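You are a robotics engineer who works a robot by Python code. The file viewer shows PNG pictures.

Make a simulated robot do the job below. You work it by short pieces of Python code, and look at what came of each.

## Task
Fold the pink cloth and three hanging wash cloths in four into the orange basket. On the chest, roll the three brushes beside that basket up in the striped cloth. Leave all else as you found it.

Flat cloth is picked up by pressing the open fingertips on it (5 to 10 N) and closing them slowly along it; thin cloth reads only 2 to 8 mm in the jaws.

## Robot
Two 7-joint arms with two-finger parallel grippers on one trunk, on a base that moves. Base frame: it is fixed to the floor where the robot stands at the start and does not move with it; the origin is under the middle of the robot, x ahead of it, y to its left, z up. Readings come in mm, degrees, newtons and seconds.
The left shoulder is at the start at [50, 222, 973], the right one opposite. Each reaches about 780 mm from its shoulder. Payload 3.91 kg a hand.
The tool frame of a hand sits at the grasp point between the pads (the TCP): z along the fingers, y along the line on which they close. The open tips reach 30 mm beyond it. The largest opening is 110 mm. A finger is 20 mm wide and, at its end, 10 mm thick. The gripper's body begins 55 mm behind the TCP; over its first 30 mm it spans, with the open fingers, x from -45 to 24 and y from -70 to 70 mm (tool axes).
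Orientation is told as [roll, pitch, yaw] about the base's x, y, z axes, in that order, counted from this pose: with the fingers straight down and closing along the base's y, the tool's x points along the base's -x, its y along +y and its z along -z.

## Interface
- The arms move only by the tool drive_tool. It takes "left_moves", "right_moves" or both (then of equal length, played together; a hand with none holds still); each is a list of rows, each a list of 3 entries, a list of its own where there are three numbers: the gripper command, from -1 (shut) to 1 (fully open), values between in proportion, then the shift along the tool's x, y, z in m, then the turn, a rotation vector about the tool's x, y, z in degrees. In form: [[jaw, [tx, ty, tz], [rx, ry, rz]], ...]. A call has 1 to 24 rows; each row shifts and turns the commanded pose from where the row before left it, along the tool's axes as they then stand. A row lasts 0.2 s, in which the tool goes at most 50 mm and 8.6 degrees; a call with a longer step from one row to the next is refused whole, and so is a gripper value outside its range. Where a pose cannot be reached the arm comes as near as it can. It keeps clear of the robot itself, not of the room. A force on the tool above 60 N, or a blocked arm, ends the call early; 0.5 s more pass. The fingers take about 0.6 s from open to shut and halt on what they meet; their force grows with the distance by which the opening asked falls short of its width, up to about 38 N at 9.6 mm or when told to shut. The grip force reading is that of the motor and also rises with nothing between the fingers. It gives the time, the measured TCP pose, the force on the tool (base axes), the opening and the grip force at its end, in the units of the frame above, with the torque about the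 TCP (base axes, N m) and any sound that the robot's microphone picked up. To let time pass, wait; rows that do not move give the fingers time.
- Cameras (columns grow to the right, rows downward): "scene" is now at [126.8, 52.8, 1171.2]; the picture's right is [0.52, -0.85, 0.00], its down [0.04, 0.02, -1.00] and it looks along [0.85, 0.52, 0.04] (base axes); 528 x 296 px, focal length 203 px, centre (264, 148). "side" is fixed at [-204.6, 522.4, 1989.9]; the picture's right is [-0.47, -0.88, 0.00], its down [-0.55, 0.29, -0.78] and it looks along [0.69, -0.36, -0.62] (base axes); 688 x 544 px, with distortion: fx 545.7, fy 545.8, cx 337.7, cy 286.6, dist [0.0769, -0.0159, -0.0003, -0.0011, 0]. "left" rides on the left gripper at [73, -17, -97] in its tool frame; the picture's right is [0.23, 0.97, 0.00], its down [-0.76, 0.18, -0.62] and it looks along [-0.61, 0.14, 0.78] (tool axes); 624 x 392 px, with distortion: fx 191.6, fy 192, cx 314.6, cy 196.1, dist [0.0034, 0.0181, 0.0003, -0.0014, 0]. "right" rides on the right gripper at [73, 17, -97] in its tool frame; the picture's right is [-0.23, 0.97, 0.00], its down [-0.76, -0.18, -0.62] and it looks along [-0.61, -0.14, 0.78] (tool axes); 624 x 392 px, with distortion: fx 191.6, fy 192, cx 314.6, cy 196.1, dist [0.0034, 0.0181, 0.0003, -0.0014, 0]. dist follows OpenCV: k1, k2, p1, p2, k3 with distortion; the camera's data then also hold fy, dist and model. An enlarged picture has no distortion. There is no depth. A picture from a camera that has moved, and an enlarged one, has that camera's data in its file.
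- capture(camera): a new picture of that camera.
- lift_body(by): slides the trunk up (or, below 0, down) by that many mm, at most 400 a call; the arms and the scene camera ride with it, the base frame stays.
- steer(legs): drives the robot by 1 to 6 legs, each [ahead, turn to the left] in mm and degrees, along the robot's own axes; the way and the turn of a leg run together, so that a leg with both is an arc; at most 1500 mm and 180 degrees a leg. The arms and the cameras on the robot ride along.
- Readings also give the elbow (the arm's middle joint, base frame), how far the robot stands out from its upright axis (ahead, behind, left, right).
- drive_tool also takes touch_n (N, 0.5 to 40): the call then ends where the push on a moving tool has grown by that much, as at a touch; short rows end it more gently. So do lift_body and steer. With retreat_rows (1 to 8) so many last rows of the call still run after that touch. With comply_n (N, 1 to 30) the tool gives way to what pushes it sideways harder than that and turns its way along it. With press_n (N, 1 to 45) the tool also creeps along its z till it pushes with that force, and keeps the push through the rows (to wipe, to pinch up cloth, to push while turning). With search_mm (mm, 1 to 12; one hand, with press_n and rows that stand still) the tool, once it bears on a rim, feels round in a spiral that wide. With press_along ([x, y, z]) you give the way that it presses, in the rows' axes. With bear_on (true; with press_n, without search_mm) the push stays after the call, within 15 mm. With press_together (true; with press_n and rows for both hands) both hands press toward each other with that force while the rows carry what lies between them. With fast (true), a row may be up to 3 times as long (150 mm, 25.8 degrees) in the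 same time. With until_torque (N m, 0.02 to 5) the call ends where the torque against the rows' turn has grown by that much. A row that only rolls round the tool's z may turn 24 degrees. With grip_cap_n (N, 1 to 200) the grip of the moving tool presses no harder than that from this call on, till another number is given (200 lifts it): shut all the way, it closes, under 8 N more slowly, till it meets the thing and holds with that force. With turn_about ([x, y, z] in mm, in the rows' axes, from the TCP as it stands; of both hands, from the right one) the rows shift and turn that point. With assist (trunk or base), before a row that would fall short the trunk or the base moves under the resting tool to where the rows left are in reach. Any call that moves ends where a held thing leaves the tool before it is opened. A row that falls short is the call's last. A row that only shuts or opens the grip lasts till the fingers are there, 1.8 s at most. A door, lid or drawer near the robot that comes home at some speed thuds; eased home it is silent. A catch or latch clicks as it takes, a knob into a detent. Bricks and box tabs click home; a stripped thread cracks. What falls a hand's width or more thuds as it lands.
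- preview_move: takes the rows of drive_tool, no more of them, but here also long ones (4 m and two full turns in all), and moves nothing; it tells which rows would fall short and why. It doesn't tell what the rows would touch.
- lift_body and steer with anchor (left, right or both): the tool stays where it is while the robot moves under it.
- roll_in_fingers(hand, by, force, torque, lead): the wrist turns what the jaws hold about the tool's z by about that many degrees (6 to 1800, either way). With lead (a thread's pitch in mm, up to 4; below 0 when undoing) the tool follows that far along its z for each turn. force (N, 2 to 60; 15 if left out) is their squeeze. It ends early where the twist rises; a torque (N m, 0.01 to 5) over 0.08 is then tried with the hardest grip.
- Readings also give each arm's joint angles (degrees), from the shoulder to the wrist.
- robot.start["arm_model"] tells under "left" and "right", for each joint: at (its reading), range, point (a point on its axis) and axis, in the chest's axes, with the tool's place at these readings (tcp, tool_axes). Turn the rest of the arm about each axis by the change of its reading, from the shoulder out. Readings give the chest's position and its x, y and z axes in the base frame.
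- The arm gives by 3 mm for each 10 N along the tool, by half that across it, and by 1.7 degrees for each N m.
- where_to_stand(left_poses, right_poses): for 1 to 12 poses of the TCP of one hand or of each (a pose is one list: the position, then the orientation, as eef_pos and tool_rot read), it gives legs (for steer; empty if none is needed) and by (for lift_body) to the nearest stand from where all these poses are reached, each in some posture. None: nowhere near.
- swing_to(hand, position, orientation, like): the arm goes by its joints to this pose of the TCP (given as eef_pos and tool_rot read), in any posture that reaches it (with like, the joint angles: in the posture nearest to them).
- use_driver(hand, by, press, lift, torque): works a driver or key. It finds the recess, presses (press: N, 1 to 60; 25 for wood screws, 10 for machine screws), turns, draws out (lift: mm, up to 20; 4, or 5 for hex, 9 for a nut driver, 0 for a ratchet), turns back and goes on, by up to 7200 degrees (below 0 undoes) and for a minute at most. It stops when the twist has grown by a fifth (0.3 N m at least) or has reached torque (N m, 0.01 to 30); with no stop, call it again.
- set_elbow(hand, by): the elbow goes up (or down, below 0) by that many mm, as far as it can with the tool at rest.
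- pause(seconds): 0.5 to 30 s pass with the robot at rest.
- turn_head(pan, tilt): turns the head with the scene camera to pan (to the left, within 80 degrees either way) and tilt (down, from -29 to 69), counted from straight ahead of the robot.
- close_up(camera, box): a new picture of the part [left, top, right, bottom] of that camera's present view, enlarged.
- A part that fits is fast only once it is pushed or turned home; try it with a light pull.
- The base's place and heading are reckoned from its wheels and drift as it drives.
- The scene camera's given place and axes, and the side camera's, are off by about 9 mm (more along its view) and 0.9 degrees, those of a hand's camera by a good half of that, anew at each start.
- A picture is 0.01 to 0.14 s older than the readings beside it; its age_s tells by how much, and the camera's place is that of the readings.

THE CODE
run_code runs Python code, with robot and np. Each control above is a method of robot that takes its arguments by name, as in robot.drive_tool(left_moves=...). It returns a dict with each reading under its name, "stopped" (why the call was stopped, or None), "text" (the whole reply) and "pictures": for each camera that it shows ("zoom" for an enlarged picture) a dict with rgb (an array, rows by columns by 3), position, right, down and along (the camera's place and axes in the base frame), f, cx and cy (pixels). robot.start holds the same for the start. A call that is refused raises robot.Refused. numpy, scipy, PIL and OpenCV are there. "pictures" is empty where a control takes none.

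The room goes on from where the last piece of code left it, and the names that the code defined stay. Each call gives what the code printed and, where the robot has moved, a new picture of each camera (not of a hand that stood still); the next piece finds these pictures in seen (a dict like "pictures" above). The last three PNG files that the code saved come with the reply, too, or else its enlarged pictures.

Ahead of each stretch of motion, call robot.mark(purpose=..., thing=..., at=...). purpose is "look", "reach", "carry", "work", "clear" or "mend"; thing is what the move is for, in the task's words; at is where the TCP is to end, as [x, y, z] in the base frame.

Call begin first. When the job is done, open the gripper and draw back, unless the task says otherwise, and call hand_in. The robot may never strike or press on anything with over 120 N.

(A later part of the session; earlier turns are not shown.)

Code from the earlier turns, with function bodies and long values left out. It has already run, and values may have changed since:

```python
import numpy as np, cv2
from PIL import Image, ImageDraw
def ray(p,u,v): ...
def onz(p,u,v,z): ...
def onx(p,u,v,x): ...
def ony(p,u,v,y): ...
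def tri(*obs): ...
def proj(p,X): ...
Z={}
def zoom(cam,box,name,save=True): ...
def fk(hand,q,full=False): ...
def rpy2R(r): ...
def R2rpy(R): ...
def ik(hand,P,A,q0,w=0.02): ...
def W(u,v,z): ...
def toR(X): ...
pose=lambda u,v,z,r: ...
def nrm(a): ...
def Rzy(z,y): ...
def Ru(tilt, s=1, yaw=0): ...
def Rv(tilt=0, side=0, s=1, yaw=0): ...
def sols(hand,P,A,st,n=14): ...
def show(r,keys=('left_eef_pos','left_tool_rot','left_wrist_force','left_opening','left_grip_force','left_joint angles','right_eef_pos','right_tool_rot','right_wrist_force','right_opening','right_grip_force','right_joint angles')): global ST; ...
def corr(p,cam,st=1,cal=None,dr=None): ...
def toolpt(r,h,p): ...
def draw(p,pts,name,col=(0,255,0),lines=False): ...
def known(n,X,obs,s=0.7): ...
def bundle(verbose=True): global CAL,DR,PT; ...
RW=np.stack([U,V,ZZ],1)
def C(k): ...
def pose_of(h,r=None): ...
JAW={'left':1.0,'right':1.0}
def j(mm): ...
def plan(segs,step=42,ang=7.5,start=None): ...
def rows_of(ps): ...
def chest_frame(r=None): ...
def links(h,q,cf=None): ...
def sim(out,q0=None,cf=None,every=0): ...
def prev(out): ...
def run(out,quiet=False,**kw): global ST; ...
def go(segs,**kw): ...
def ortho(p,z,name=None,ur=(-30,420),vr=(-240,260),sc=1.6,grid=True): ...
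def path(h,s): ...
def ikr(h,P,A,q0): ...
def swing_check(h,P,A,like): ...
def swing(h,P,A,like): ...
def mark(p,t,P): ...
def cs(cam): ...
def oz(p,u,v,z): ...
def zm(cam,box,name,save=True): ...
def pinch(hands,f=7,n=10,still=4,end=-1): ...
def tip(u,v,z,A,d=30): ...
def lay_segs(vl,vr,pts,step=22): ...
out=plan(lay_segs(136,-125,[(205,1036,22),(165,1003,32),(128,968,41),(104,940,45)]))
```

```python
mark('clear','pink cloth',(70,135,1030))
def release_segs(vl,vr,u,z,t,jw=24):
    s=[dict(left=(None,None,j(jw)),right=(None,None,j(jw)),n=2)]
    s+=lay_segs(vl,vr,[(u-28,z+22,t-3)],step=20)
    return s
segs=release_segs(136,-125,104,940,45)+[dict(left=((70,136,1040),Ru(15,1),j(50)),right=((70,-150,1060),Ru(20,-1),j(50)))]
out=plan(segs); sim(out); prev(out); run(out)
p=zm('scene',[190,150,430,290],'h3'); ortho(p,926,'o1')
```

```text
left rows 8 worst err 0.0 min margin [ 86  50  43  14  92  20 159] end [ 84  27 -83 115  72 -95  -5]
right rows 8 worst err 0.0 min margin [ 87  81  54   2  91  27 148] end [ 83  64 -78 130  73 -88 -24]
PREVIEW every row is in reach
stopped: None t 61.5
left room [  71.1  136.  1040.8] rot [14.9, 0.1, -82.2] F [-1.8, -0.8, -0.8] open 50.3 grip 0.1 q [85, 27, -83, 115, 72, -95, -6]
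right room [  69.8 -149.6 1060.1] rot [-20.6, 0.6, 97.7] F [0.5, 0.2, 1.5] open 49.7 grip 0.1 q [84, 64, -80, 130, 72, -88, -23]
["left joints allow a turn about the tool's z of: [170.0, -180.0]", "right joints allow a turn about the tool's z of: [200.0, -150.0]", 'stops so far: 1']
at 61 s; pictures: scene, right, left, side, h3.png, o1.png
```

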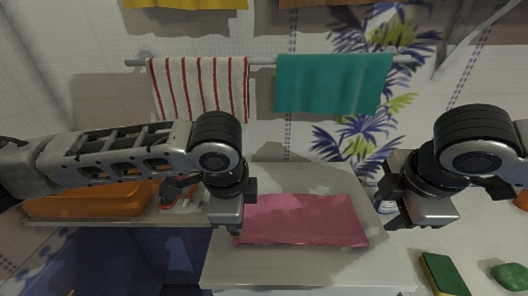

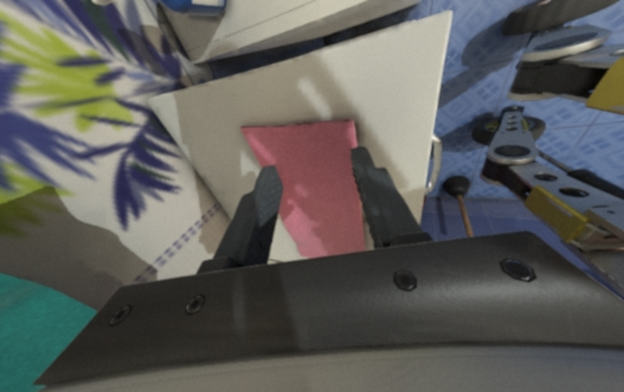

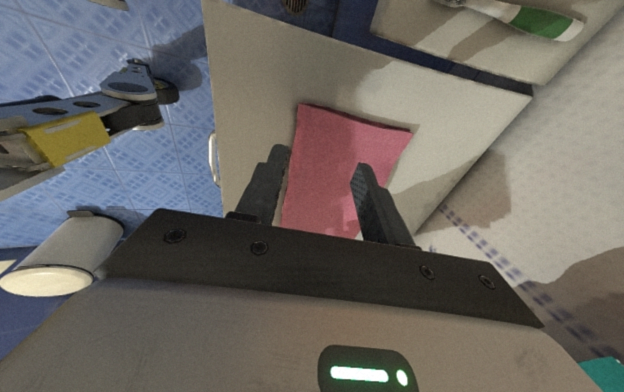

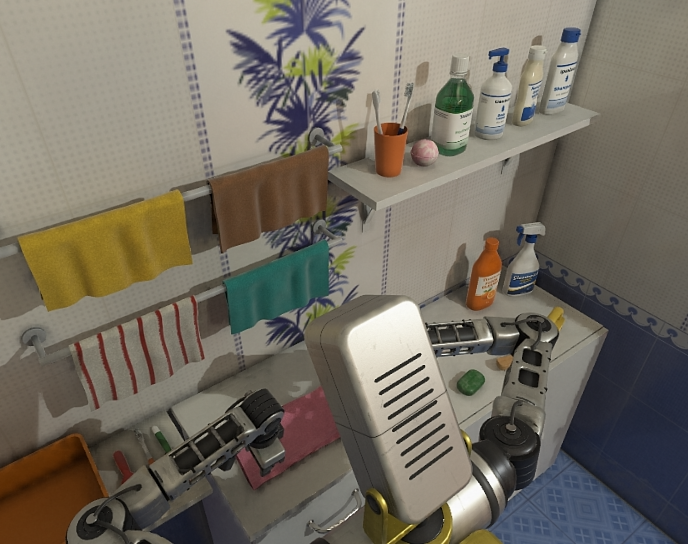

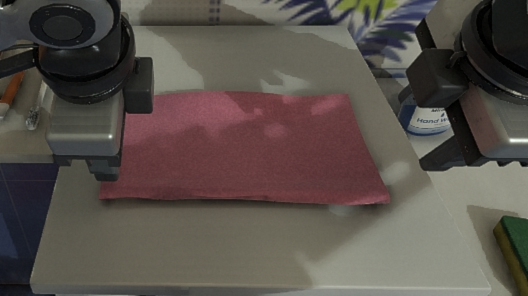

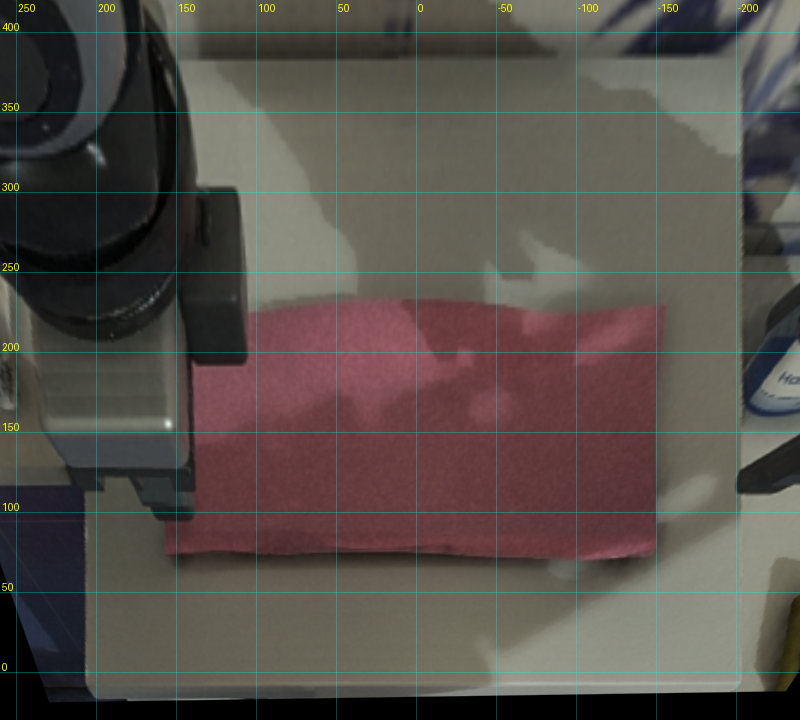

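```python
pb=C('hbask'); L2=C('l2'); R2=C('r2'); SA=C('sa')
def tr(*o): X,e=tri(*o); return toR(X).round(1),e
print('rim FR',tr((pb,283,187),(L2,217,170),(R2,325,165),(SA,304,476)))
print('rim BR',tr((pb,378,66),(SA,233,297),(C('ha'),165,70)))
ims=[ortho(p,996,None,ur=(80,420),vr=(340,780),sc=1.4) for p in(pb,L2,R2,cs('scene'))]
im=np.vstack([np.hstack(ims[:2]),np.hstack(ims[2:])]); I=Image.fromarray(im); d=ImageDraw.Draw(I,'RGBA'); H,Wd=ims[0].shape[:2]
for oy in(0,H):
  for ox in(0,Wd):
    for u in range(100,420,50): y=oy+(420-u)*1.4; d.line([ox,y,ox+Wd,y],fill=(0,255,255,70)); d.text((ox+2,y-11),str(u),fill=(255,255,0))
    for v in range(350,780,50): x=ox+(780-v)*1.4; d.line([x,oy,x,oy+H],fill=(0,255,255,70)); d.text((x+2,oy+2),str(v),fill=(255,255,0))
I.save('o1.png')
print(oz(cs('left'),297,104,926),oz(cs('left'),411,133,926),oz(cs('right'),243,127,926),oz(cs('right'),354,121,926))
```

```text
rim FR (array([147.4, 407.8, 995.4]), [1.3, 1.1, 1.8, 1.7])
rim BR (array([366.5, 405. , 999.6]), [1.7, 0.9, 1.0])
[ 73.9 151.8 926. ] [226.3 143.  926. ] [ 226.7 -151.7  926. ] [  74.3 -144.   926. ]
at 61 s; pictures: o1.png
```

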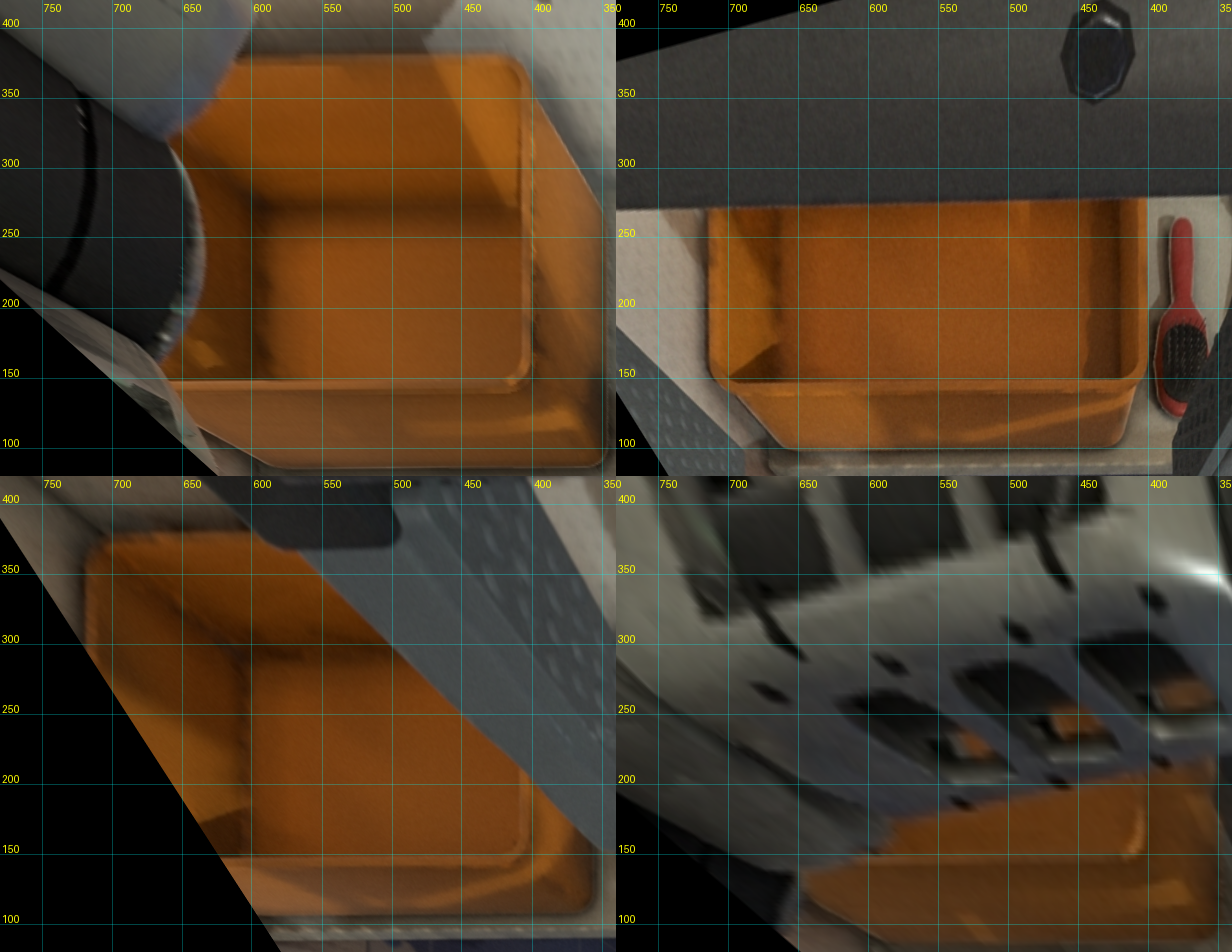

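```python
mark('reach','pink cloth',(151,0,955))
out=plan([dict(left=((151,0,1000),Rv(),j(66))),dict(left=((151,0,961),),step=20)])
sim(out); prev(out); r=run(out)
p=zm('scene',[190,150,430,290],'h3')
```

```text
left rows 15 worst err 0.0 min margin [ 86  16  64  33  87  18 109] end [ 77  -7 -83  57  75 -90  62]
PREVIEW every row is in reach
stopped: None t 64.9
left room [ 1.512e+02 -1.000e-01  9.606e+02] rot [0.2, -0.1, 7.6] F [-0.7, 0.6, -0.1] open 66.3 grip 0.0 q [74, -8, -78, 57, 69, -93, 61]
right room [  69.9 -149.1 1059.8] rot [-20.7, 0.6, 97.6] F [0.7, -0.1, 1.3] open 49.7 grip 0.2 q [84, 64, -80, 130, 72, -88, -23]
["left joints allow a turn about the tool's z of: [230.0, -110.0]", 'stops so far: 1']
at 65 s; pictures: scene, left, side, h3.png
```

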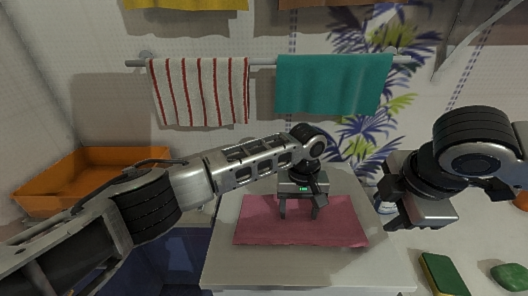

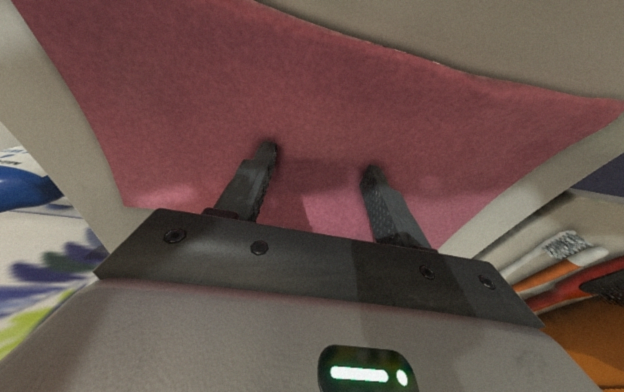

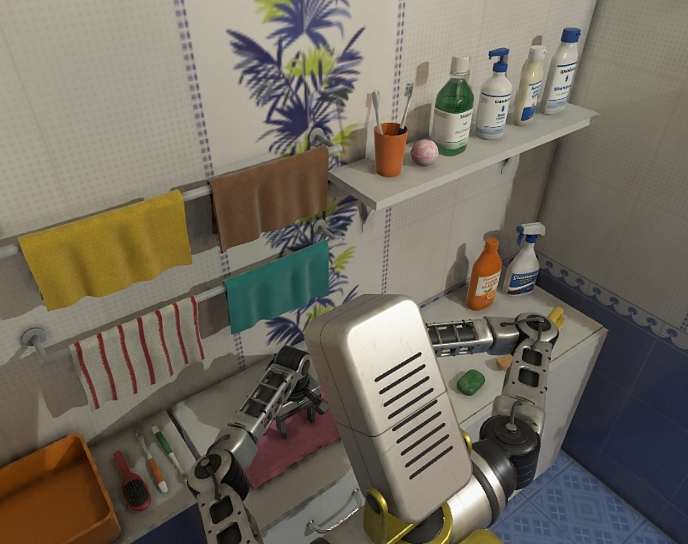

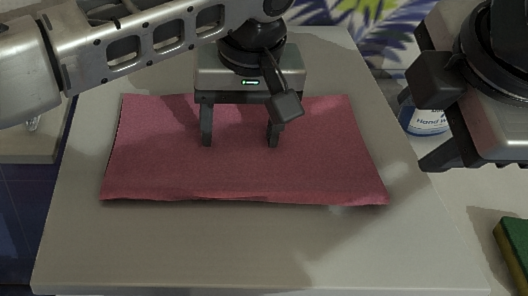

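```python
pinch(['left'],f=8,n=8,still=2)
p=zm('scene',[190,150,430,290],'h3')
p=zm('right',[200,100,440,260],'r3')
```

```text
stopped: None t 67.8
left room [ 1.510e+02 -3.000e-01  9.562e+02] rot [0.1, -0.5, 7.7] F [-0.4, 0.5, 8.0] open 9.9 grip 35.2 q [74, -8, -78, 57, 68, -92, 61]
right room [  69.3 -149.1 1059.9] rot [-20.7, 0.6, 97.6] F [0.6, -0.2, 0.8] open 49.7 grip 0.1 q [84, 64, -80, 130, 72, -88, -23]
['chest axes: [[0.9877, 0.1566, 0.0006], [-0.1566, 0.9877, -0.0001], [-0.0006, 0.0, 1.0]]', 'head pan, tilt: [0.0, 32.9]', 'stops so far: 1']
at 68 s; pictures: scene, left, side, h3.png, r3.png
```

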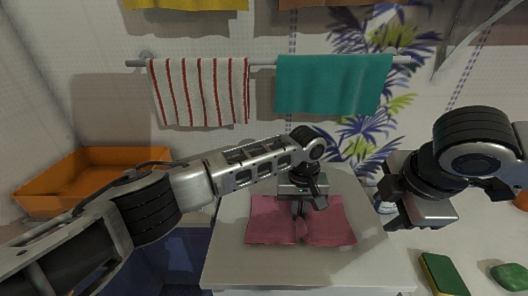

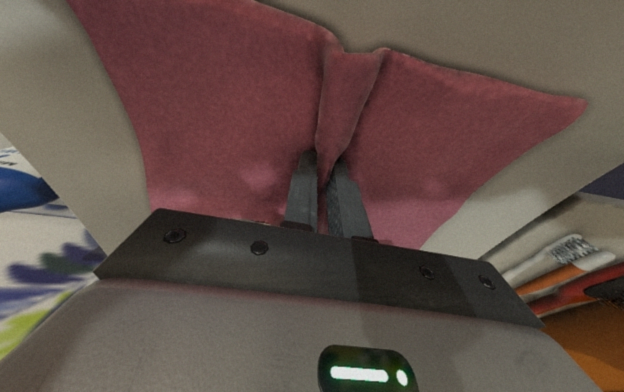

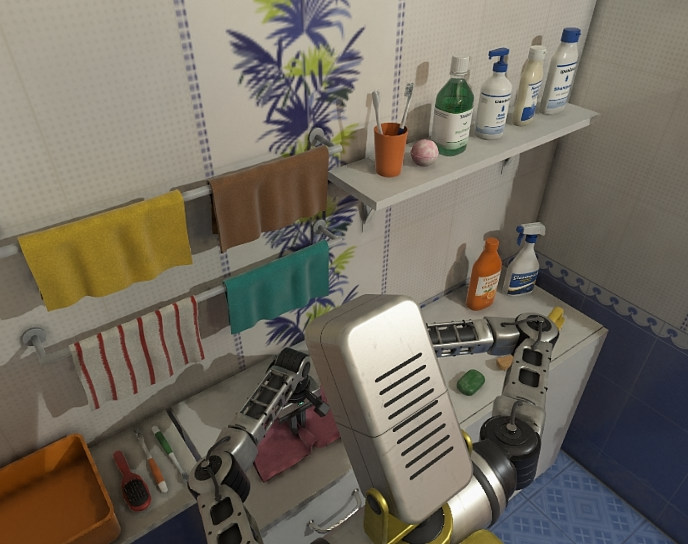

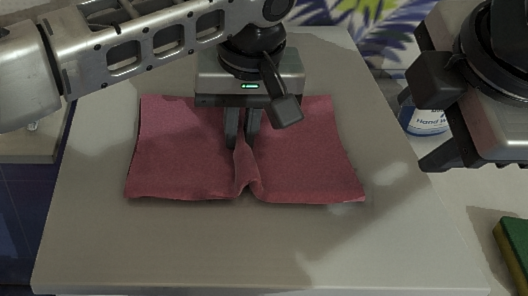

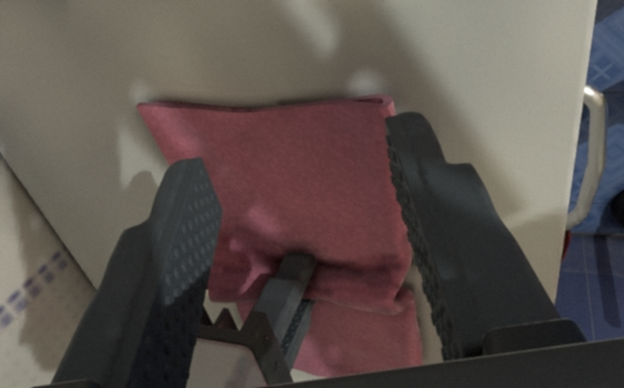

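```python
mark('work','pink cloth',(151,0,1110))
r=go([dict(left=((151,0,1110),),step=28)])
p=zm('scene',[210,120,410,260],'h3')
p=zm('right',[160,120,480,320],'r3')
p=zm('side',[200,360,360,500],'s3')
```

```text
stopped: None t 69.5
left room [ 152.1    1.2 1106.2] rot [0.2, -0.3, 7.8] F [0.1, -1.5, -1.3] open 9.6 grip 34.2 q [90, -8, -73, 56, 80, -104, 62]
right room [  70.  -149.1 1059.8] rot [-20.7, 0.6, 97.6] F [0.0, 0.2, 0.9] open 49.7 grip 0.0 q [84, 64, -80, 130, 72, -88, -23]
["left joints allow a turn about the tool's z of: [230.0, -110.0]", 'stops so far: 1']
  !! left off target by [ 1.1  1.2 -3.8]
at 71 s; pictures: scene, left, side, h3.png, r3.png, s3.png
```

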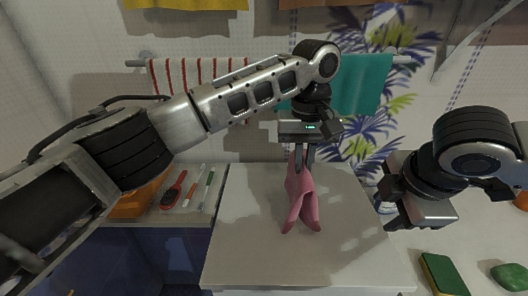

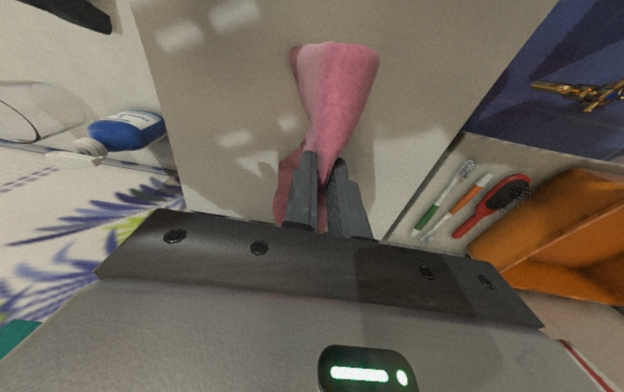

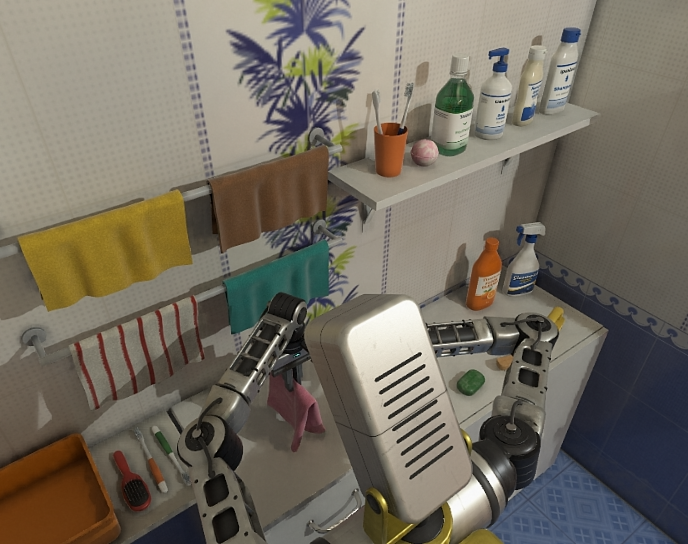

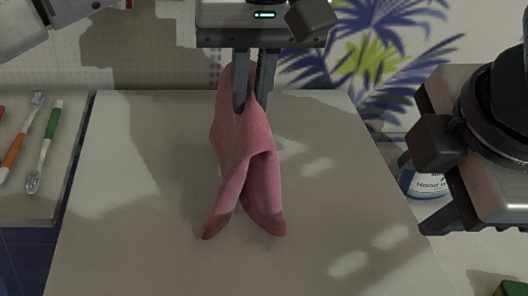

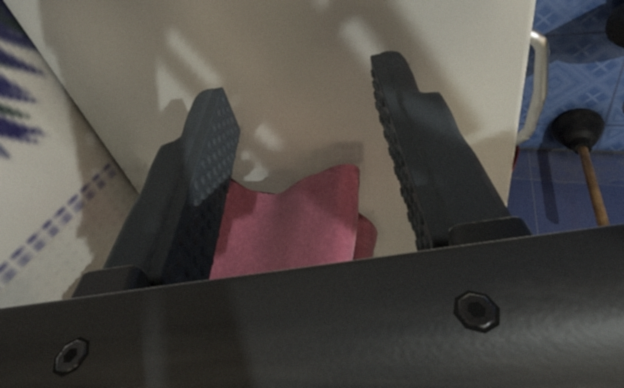

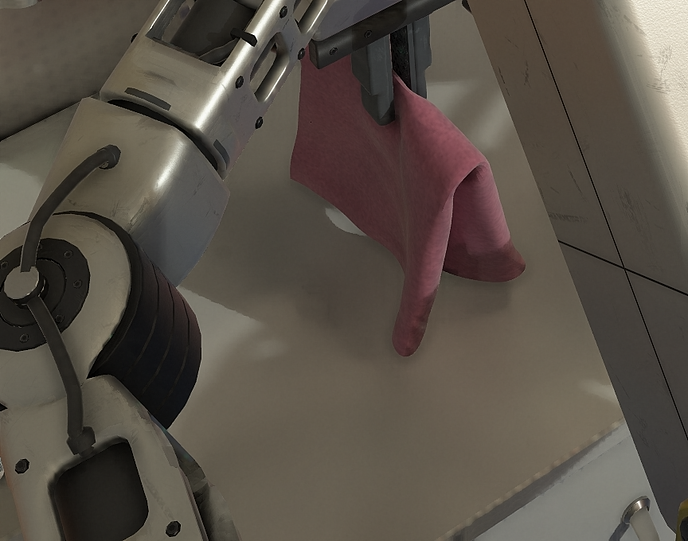

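```python
def onu(p,a,b,u):
    o,d=ray(p,a,b); o=toR(o); d=RW.T@d; return (o+d*(u-o[0])/d[0]).round(1)
def onv(p,a,b,v):
    o,d=ray(p,a,b); o=toR(o); d=RW.T@d; return (o+d*(v-o[1])/d[1]).round(1)
print(onu(C('h1'),160,200,395),onu(C('h1'),159,30,395),oz(C('l2'),541,178,916),[oz(C('lb'),*a,0) for a in[(195,310),(262,130)]])
def hand_pts(P,A,op=10):
    h=max(60,op/2+15)
    pts=[(x,y,z) for x in(-45,24) for y in(-h,h) for z in(-55,-85,-115)]+[(x,y,30) for x in(-10,10) for y in(-op/2-10,op/2+10)]+[(100,y,z) for y in(-38,38) for z in(-80,-125)]
    return P+np.array(pts,float)@A.T
vb=612
segs=[dict(left=((165,150,1175),Rv(yaw=-40))),dict(left=((195,440,1185),Ru(22,1))),dict(left=tip(285,vb-20,1140,Ru(42,1))),dict(left=tip(332,vb,1075,Ru(50,1)),step=28)]
out=plan(segs); sim(out,every=3); prev(out)
segs2=[dict(left=tip(u,vb,z,Ru(t,1)),step=20) for u,z,t in[(318,1045,47),(280,1008,38),(238,972,28),(205,950,22)]]
o2=plan(segs+segs2); qs=sim(o2)
for P,A,_ in o2['left'][-14:]:
    hp=hand_pts(P,A); print(P.round(),'min body z',hp[:12,2].min().round(),'at u',hp[hp[:12,2].argmin(),0].round(),'max v',hp[:,1].max().round())
```

```text
[ 395.   723.7 1122.3] [ 395.   727.5 1575.9] [131.1 713.5 916. ] [array([381.5, 728.4,   0. ]), array([-101.2,  717. ,    0. ])]
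left 0 [ 154.   26. 1118.] [  91   -4  -73   61   82 -106   56] 0.0 elbow [   8.  263. 1233.]
left 3 [ 161.  100. 1152.] [  94    8  -72   69   87 -109   33] 0.0 elbow [   7.  326. 1249.]
left 6 [ 169.  186. 1176.] [  97   21  -73   77   89 -110    8] 0.0 elbow [  -9.  392. 1262.]
left 9 [ 180.  295. 1180.] [  98   39  -75   86   85 -105  -20] 0.0 elbow [ -52.  472. 1262.]
left 12 [ 191.  404. 1184.] [ 98  54 -75  87  82 -96 -53] 0.0 elbow [-106.  529. 1253.]
left 15 [ 223.  501. 1176.] [ 95  62 -74  78  80 -82 -76] 0.0 elbow [-138.  552. 1240.]
left 18 [ 265.  592. 1162.] [ 90  62 -71  61  83 -64 -94] 0.0 elbow [-138.  553. 1227.]
left 21 [ 309.  612. 1094.] [  79   56  -68   48   89  -46 -106] 0.0 elbow [-114.  536. 1195.]
left rows 22 worst err 0.0 min margin [72 19 72 46 74  4 66] end [  79   56  -68   48   89  -46 -106]
PREVIEW every row is in reach
left rows 32 worst err 0.0 min margin [72 19 71 46 74  4 66] end [ 72  66 -76  62  88 -63 -97]
[ 265.  592. 1162.] min body z 1163.0 at u 184.0 max v 692.0
[ 280.  599. 1140.] min body z 1137.0 at u 198.0 max v 699.0
[ 294.  605. 1117.] min body z 1110.0 at u 213.0 max v 705.0
[ 309.  612. 1094.] min body z 1084.0 at u 228.0 max v 712.0
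[ 303.  612. 1080.] min body z 1071.0 at u 222.0 max v 712.0
[ 296.  612. 1065.] min body z 1059.0 at u 215.0 max v 712.0
[ 285.  612. 1054.] min body z 1052.0 at u 203.0 max v 712.0
[ 273.  612. 1043.] min body z 1045.0 at u 192.0 max v 712.0
[ 262.  612. 1032.] min body z 1038.0 at u 180.0 max v 712.0
[ 249.  612. 1021.] min body z 1032.0 at u 168.0 max v 712.0
[ 236.  612. 1010.] min body z 1025.0 at u 157.0 max v 712.0
[224. 612. 998.] min body z 1019.0 at u 145.0 max v 712.0
[209. 612. 988.] min body z 1013.0 at u 131.0 max v 712.0
[194. 612. 978.] min body z 1006.0 at u 118.0 max v 712.0
at 72 s; pictures: scene, side
```

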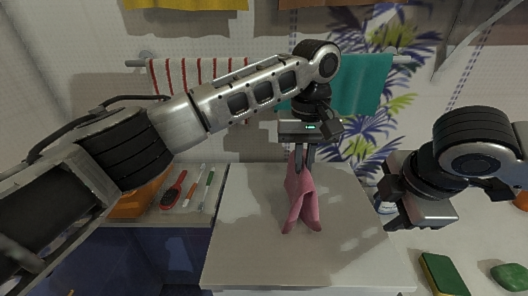

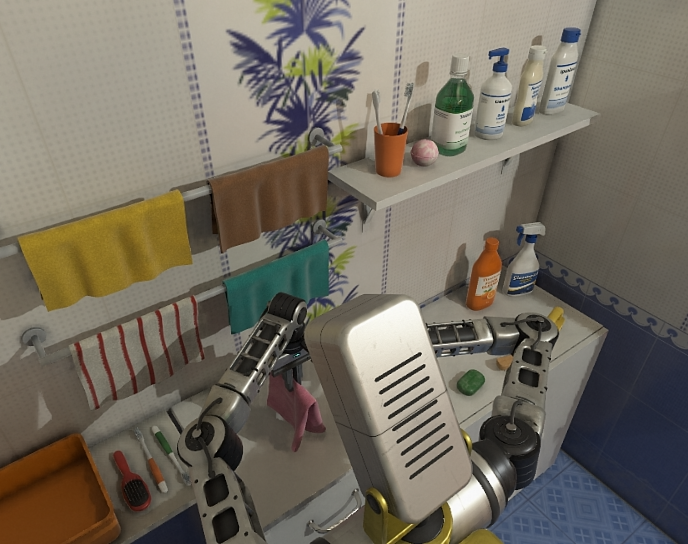

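```python
vb=626
mark('carry','pink cloth',(194,vb,978))
segs=[dict(left=((165,150,1175),Rv(yaw=30))),dict(left=((190,440,1185),Ru(20,-1,yaw=-15))),dict(left=tip(280,vb-15,1140,Ru(42,-1))),dict(left=tip(328,vb,1072,Ru(50,-1)),step=28)]
out=plan(segs); sim(out); r=prev(out)
if 'every row' in r['text']:
    run(out)
    p=zm('scene',[10,105,230,235],'h3'); p=zm('side',[0,390,180,544],'s3')
```

```text
left rows 20 worst err 0.0 min margin [75 21 75 43 76  2 75] end [ 76  55 -59  45  86 -49  70]
PREVIEW every row is in reach
stopped: None t 76.7
left room [ 305.1  625.6 1088.5] rot [-49.4, 0.0, 97.8] F [-0.5, -1.9, -0.6] open 8.5 grip 29.6 q [80, 56, -69, 44, 92, -47, 70]
right room [  69.7 -149.2 1059.7] rot [-20.7, 0.6, 97.6] F [-0.4, -1.5, 0.2] open 49.7 grip 0.2 q [84, 64, -80, 130, 72, -88, -23]
["left joints allow a turn about the tool's z of: [240.0, -100.0]", 'stops so far: 1']
at 78 s; pictures: scene, left, side, h3.png, s3.png
```

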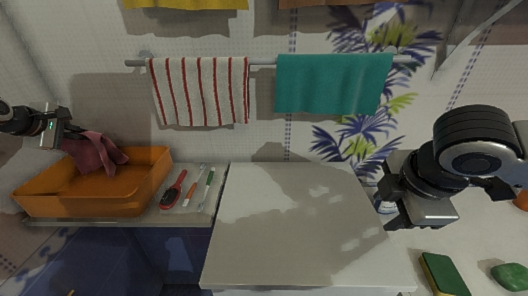

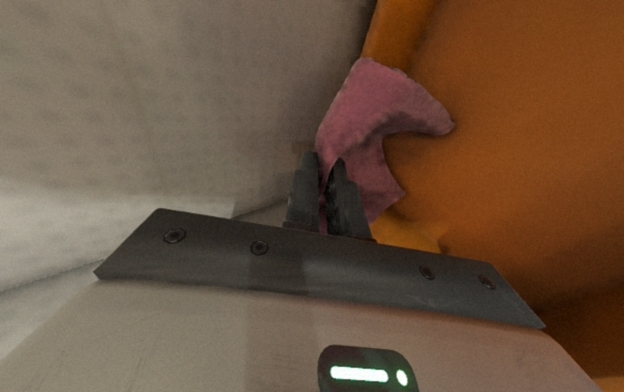

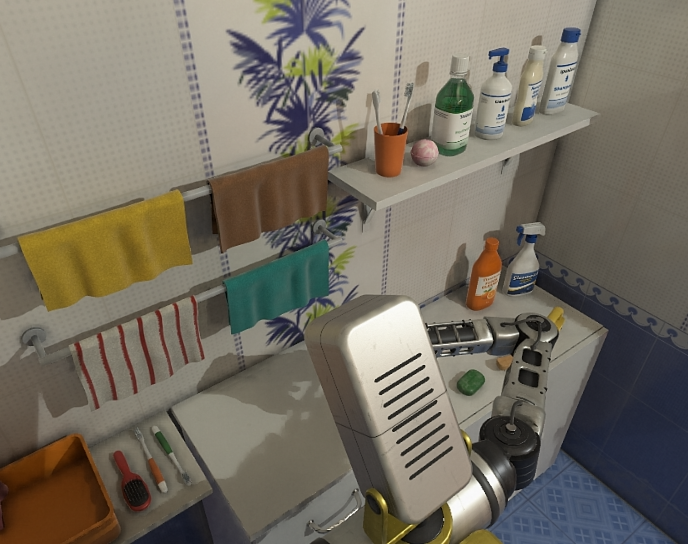

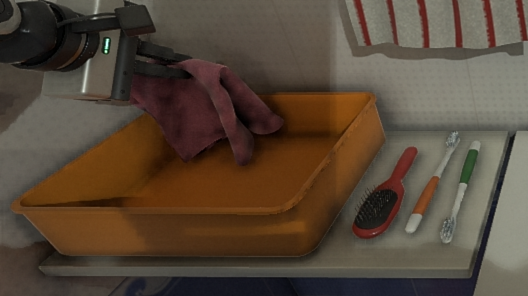

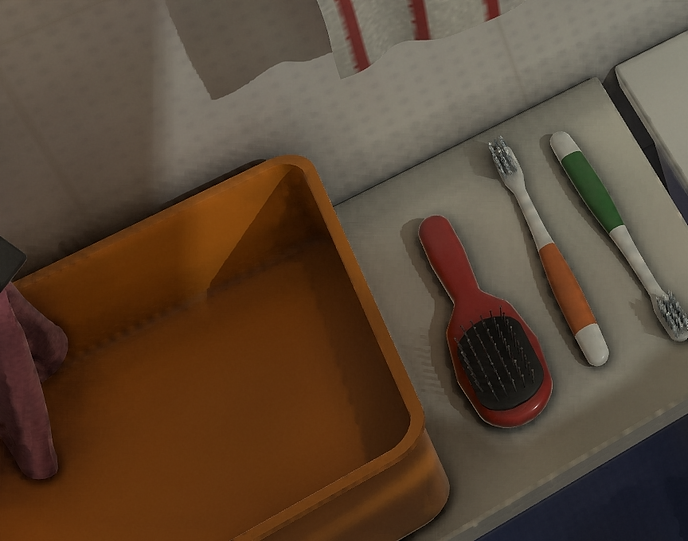

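```python
print(tr((cs('left'),454,127),(C('h3'),241,166),(C('s3'),40,478)))
print(tr((C('h3'),277,130),(C('s3'),62,360)))
print(tr((cs('left'),407,195),(C('h3'),186,163)))
```

```text
(array([300.6, 591.2, 921.3]), [2.6, 2.1, 3.6])
(array([359.3, 565. , 940.7]), [1.0, 1.0])
(array([300.4, 672.8, 925. ]), [4.9, 4.9])
at 78 s; pictures: none, as the robot has not moved
```

```python
segs2=[dict(left=tip(u,vb,z,Ru(t,-1)),step=18) for u,z,t in[(285,1060,43),(245,1030,33),(212,990,22),(190,952,14)]]
out=plan(segs2); sim(out); r=prev(out)
for P,A,_ in out['left'][-5:]:
    hp=hand_pts(P,A); print(P.round(),'min body z',hp[:12,2].min().round(),'at u',hp[hp[:12,2].argmin(),0].round(),'max v',hp[:,1].max().round())
if 'every row' in r['text']:
    run(out)
    p=zm('scene',[10,105,230,235],'h3'); p=zm('side',[0,390,180,544],'s3')
```

```text
left rows 12 worst err 0.0 min margin [90 81 68 46 73 43 92] end [ 77  62 -79  53  88 -72  79]
PREVIEW every row is in reach
[ 210.  626. 1030.] min body z 1054.0 at u 132.0 max v 671.0
[ 201.  626. 1018.] min body z 1046.0 at u 125.0 max v 671.0
[ 195.  626. 1006.] min body z 1038.0 at u 120.0 max v 671.0
[189. 626. 993.] min body z 1029.0 at u 115.0 max v 671.0
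[183. 626. 981.] min body z 1020.0 at u 111.0 max v 671.0
stopped: None t 80.8
left room [184.2 625.9 980.1] rot [-14.4, 0.3, 97.7] F [-0.6, -2.0, 1.7] open 8.5 grip 29.3 q [77, 62, -79, 53, 89, -71, 78]
right room [  69.9 -149.1 1059.7] rot [-20.7, 0.6, 97.6] F [0.8, -1.0, 0.2] open 49.7 grip 0.1 q [84, 64, -80, 130, 72, -88, -23]
["left joints allow a turn about the tool's z of: [250.0, -90.0]", 'stops so far: 1']
at 81 s; pictures: scene, left, side, h3.png, s3.png
```

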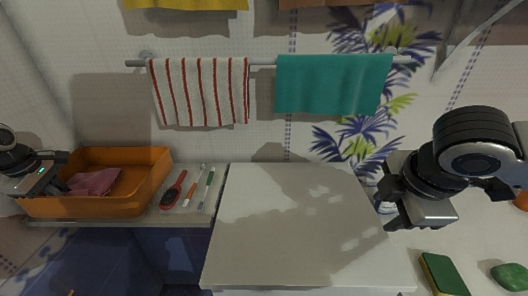

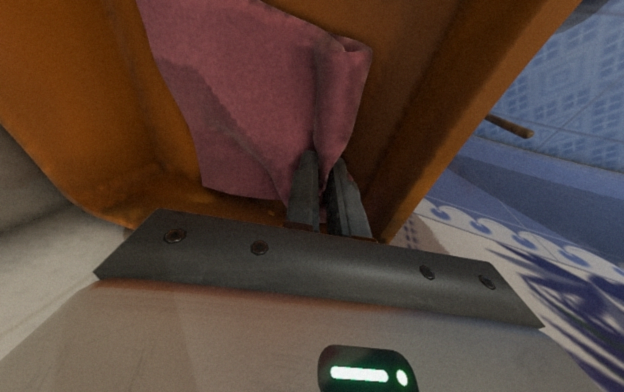

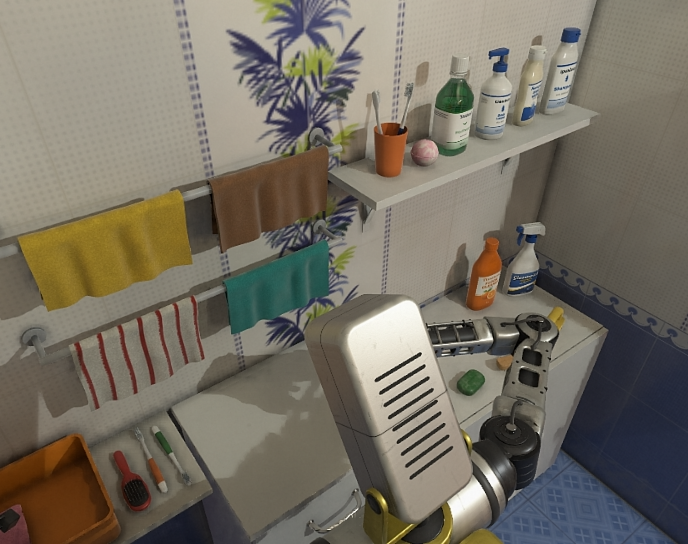

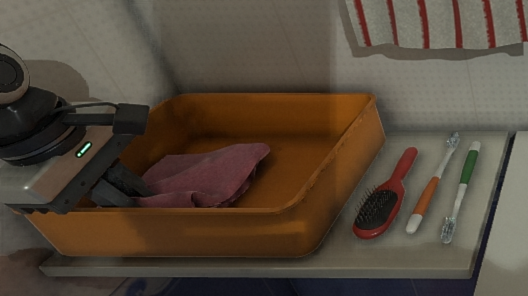

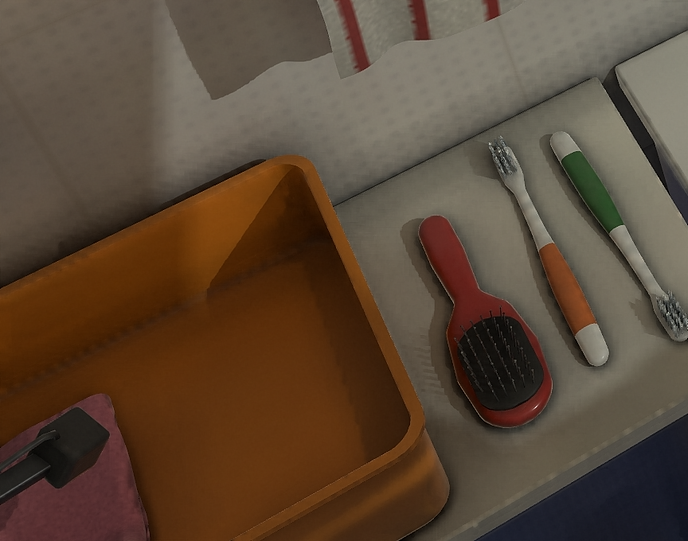

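```python
mark('clear','pink cloth',(170,590,1110))
segs=[dict(left=(None,None,j(23)),n=2),dict(left=tip(183,vb,1005,Ru(14,-1)),step=20),dict(left=((175,610,1120),Ru(14,-1),j(50)))]
out=plan(segs); run(out)
p=zm('scene',[10,125,170,225],'h3'); p=zm('left',[150,40,470,240],'l3'); ortho(cs('left'),932,'o1',ur=(100,400),vr=(380,740),sc=2)
```

```text
stopped: None t 83.4
left room [ 174.7  609.6 1119.5] rot [-13.8, -0.2, 97.7] F [-0.6, -1.7, 0.9] open 49.8 grip 0.0 q [94, 64, -78, 59, 85, -90, 84]
right room [  70.  -149.  1059.7] rot [-20.7, 0.6, 97.6] F [0.3, -0.2, 0.3] open 49.7 grip 0.1 q [84, 64, -80, 130, 72, -88, -23]
["left joints allow a turn about the tool's z of: [250.0, -90.0]", 'stops so far: 1']
at 83 s; pictures: scene, left, side, h3.png, l3.png, o1.png
```

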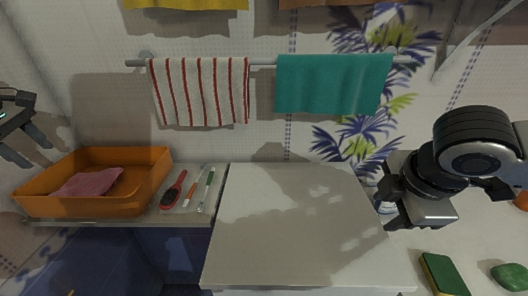

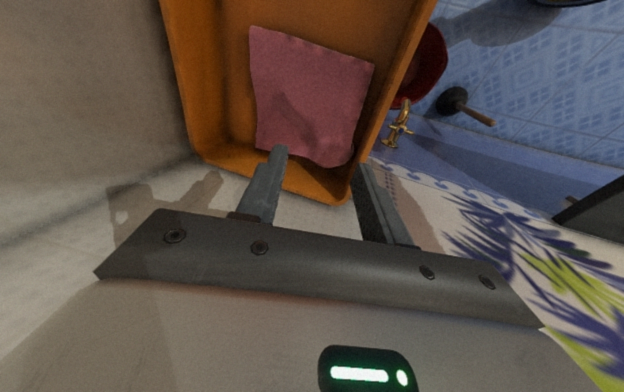

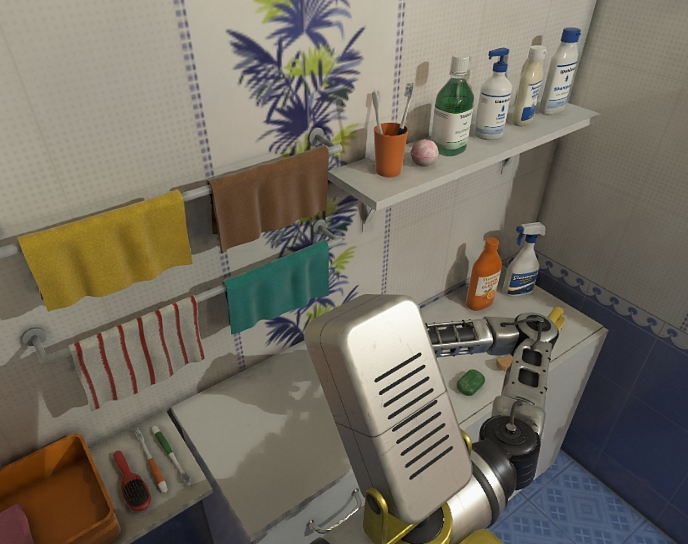

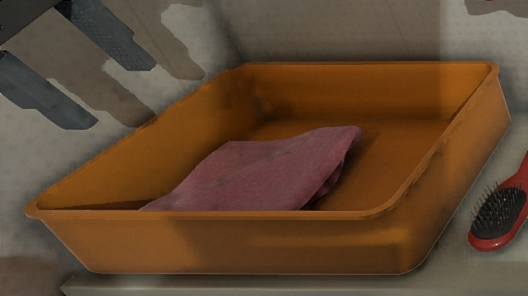

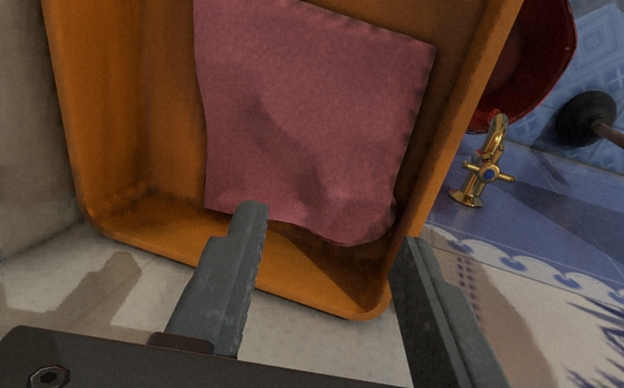

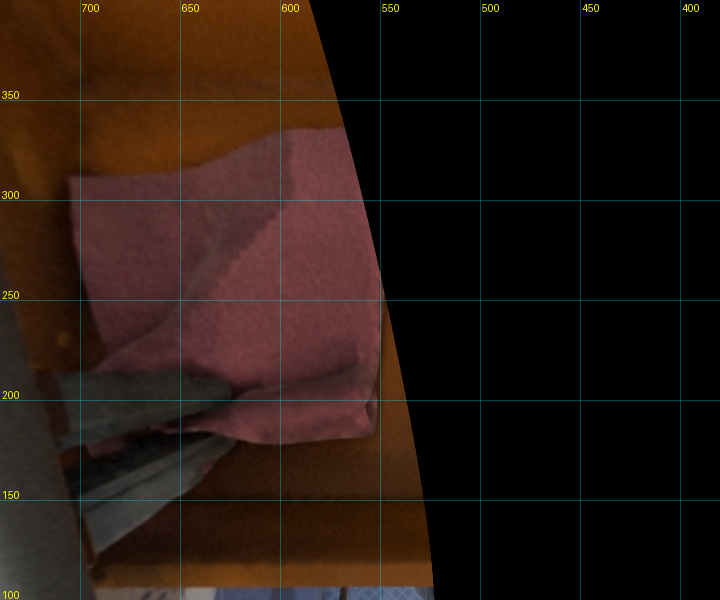

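```python
p=zm('scene',[60,158,140,203],'h3'); p=zm('side',[0,490,70,544],'s3'); ortho(cs('left'),936,'o1',ur=(100,400),vr=(480,740),sc=2.4)
```

```text
at 83 s; pictures: h3.png, s3.png, o1.png
```

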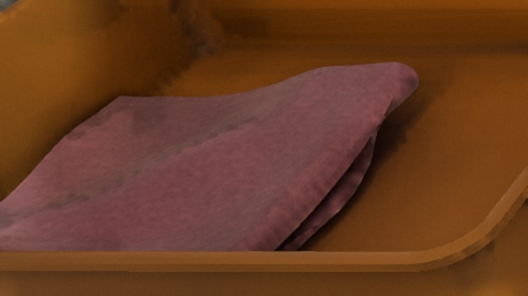

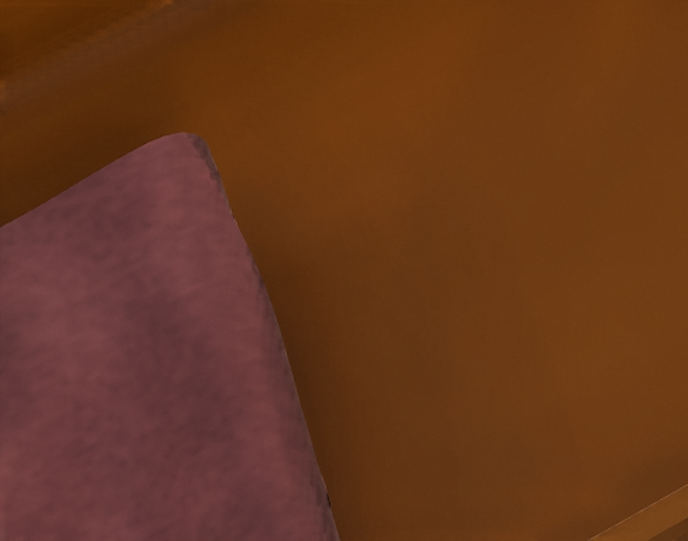

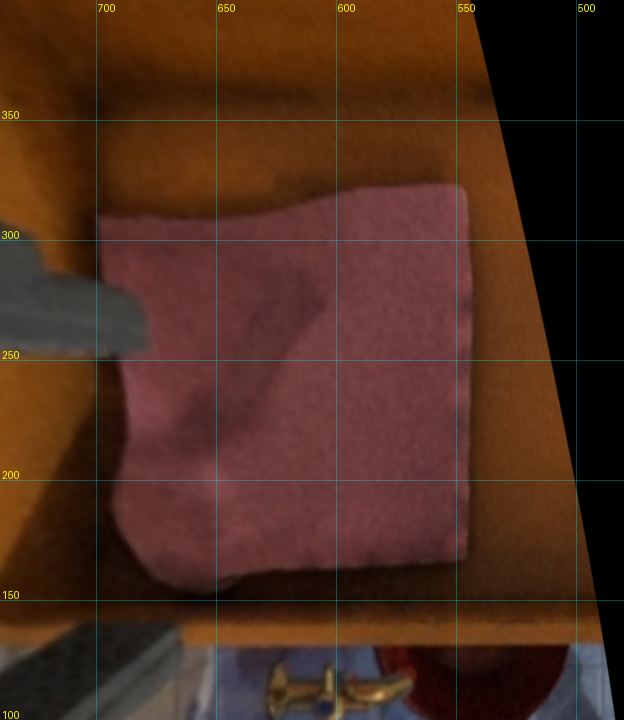

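```python
p=C('h3')
for uv in[(298,248),(345,200),(372,165),(378,135)]: print(uv,oz(p,*uv,925),onv(p,*uv,550))
print('top corner',tr((p,408,68),(C('s3'),195,134),(cs('left'),251,27)))
print('top edge mid',tr((p,250,92),(cs('left'),255,95)))
print('top far-left',tr((p,118,97),(cs('left'),255,148)))
from PIL import ImageOps
Image.fromarray(np.clip(Z['h3']['rgb'].astype(float)*2.2,0,255).astype('uint8')).resize((1056,592),Image.LANCZOS).save('o1.png')
```

```text
(298, 248) [219.4 546.4 925. ] [222.6 550.  921.7]
(345, 200) [249.4 545.2 925. ] [253.9 550.  920.7]
(372, 165) [273.  547.8 925. ] [275.1 550.  923.1]
(378, 135) [294.4 558.7 925. ] [285.6 550.  932.6]
top corner (array([313.9, 546.9, 950. ]), [0.9, 0.4, 1.2])
top edge mid (array([305.8, 618.5, 944.8]), [2.9, 2.9])
top far-left (array([313.7, 703.2, 930.9]), [2.0, 2.0])
at 83 s; pictures: o1.png
```

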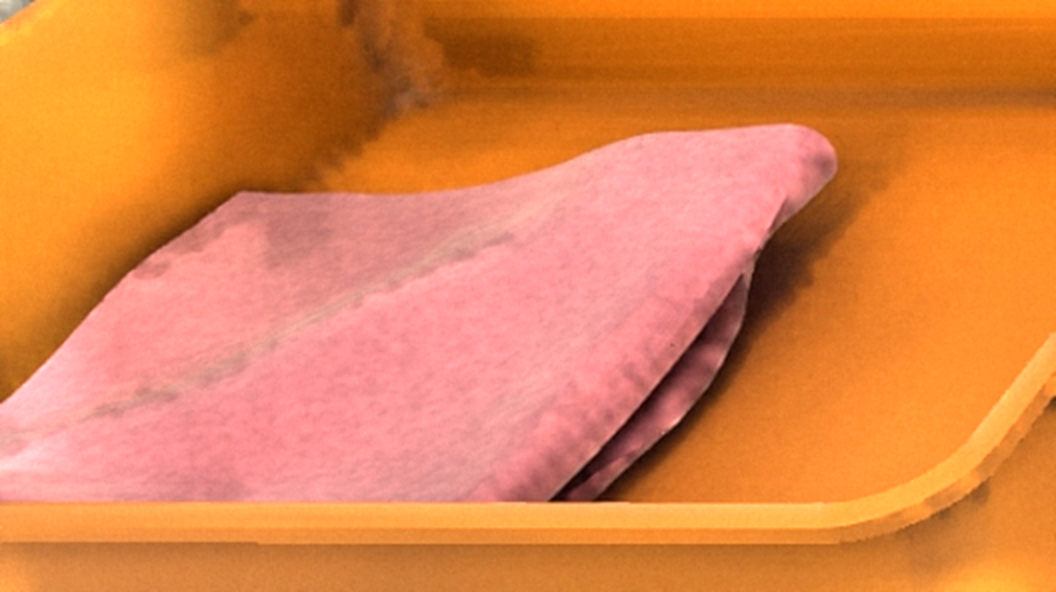

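```python
p=zm('side',[200,225,350,345],'t1'); p=zm('scene',[240,40,420,140],'t2'); p=zm('scene',[115,40,295,140],'t3')
```

```text
at 83 s; pictures: t1.png, t2.png, t3.png
```

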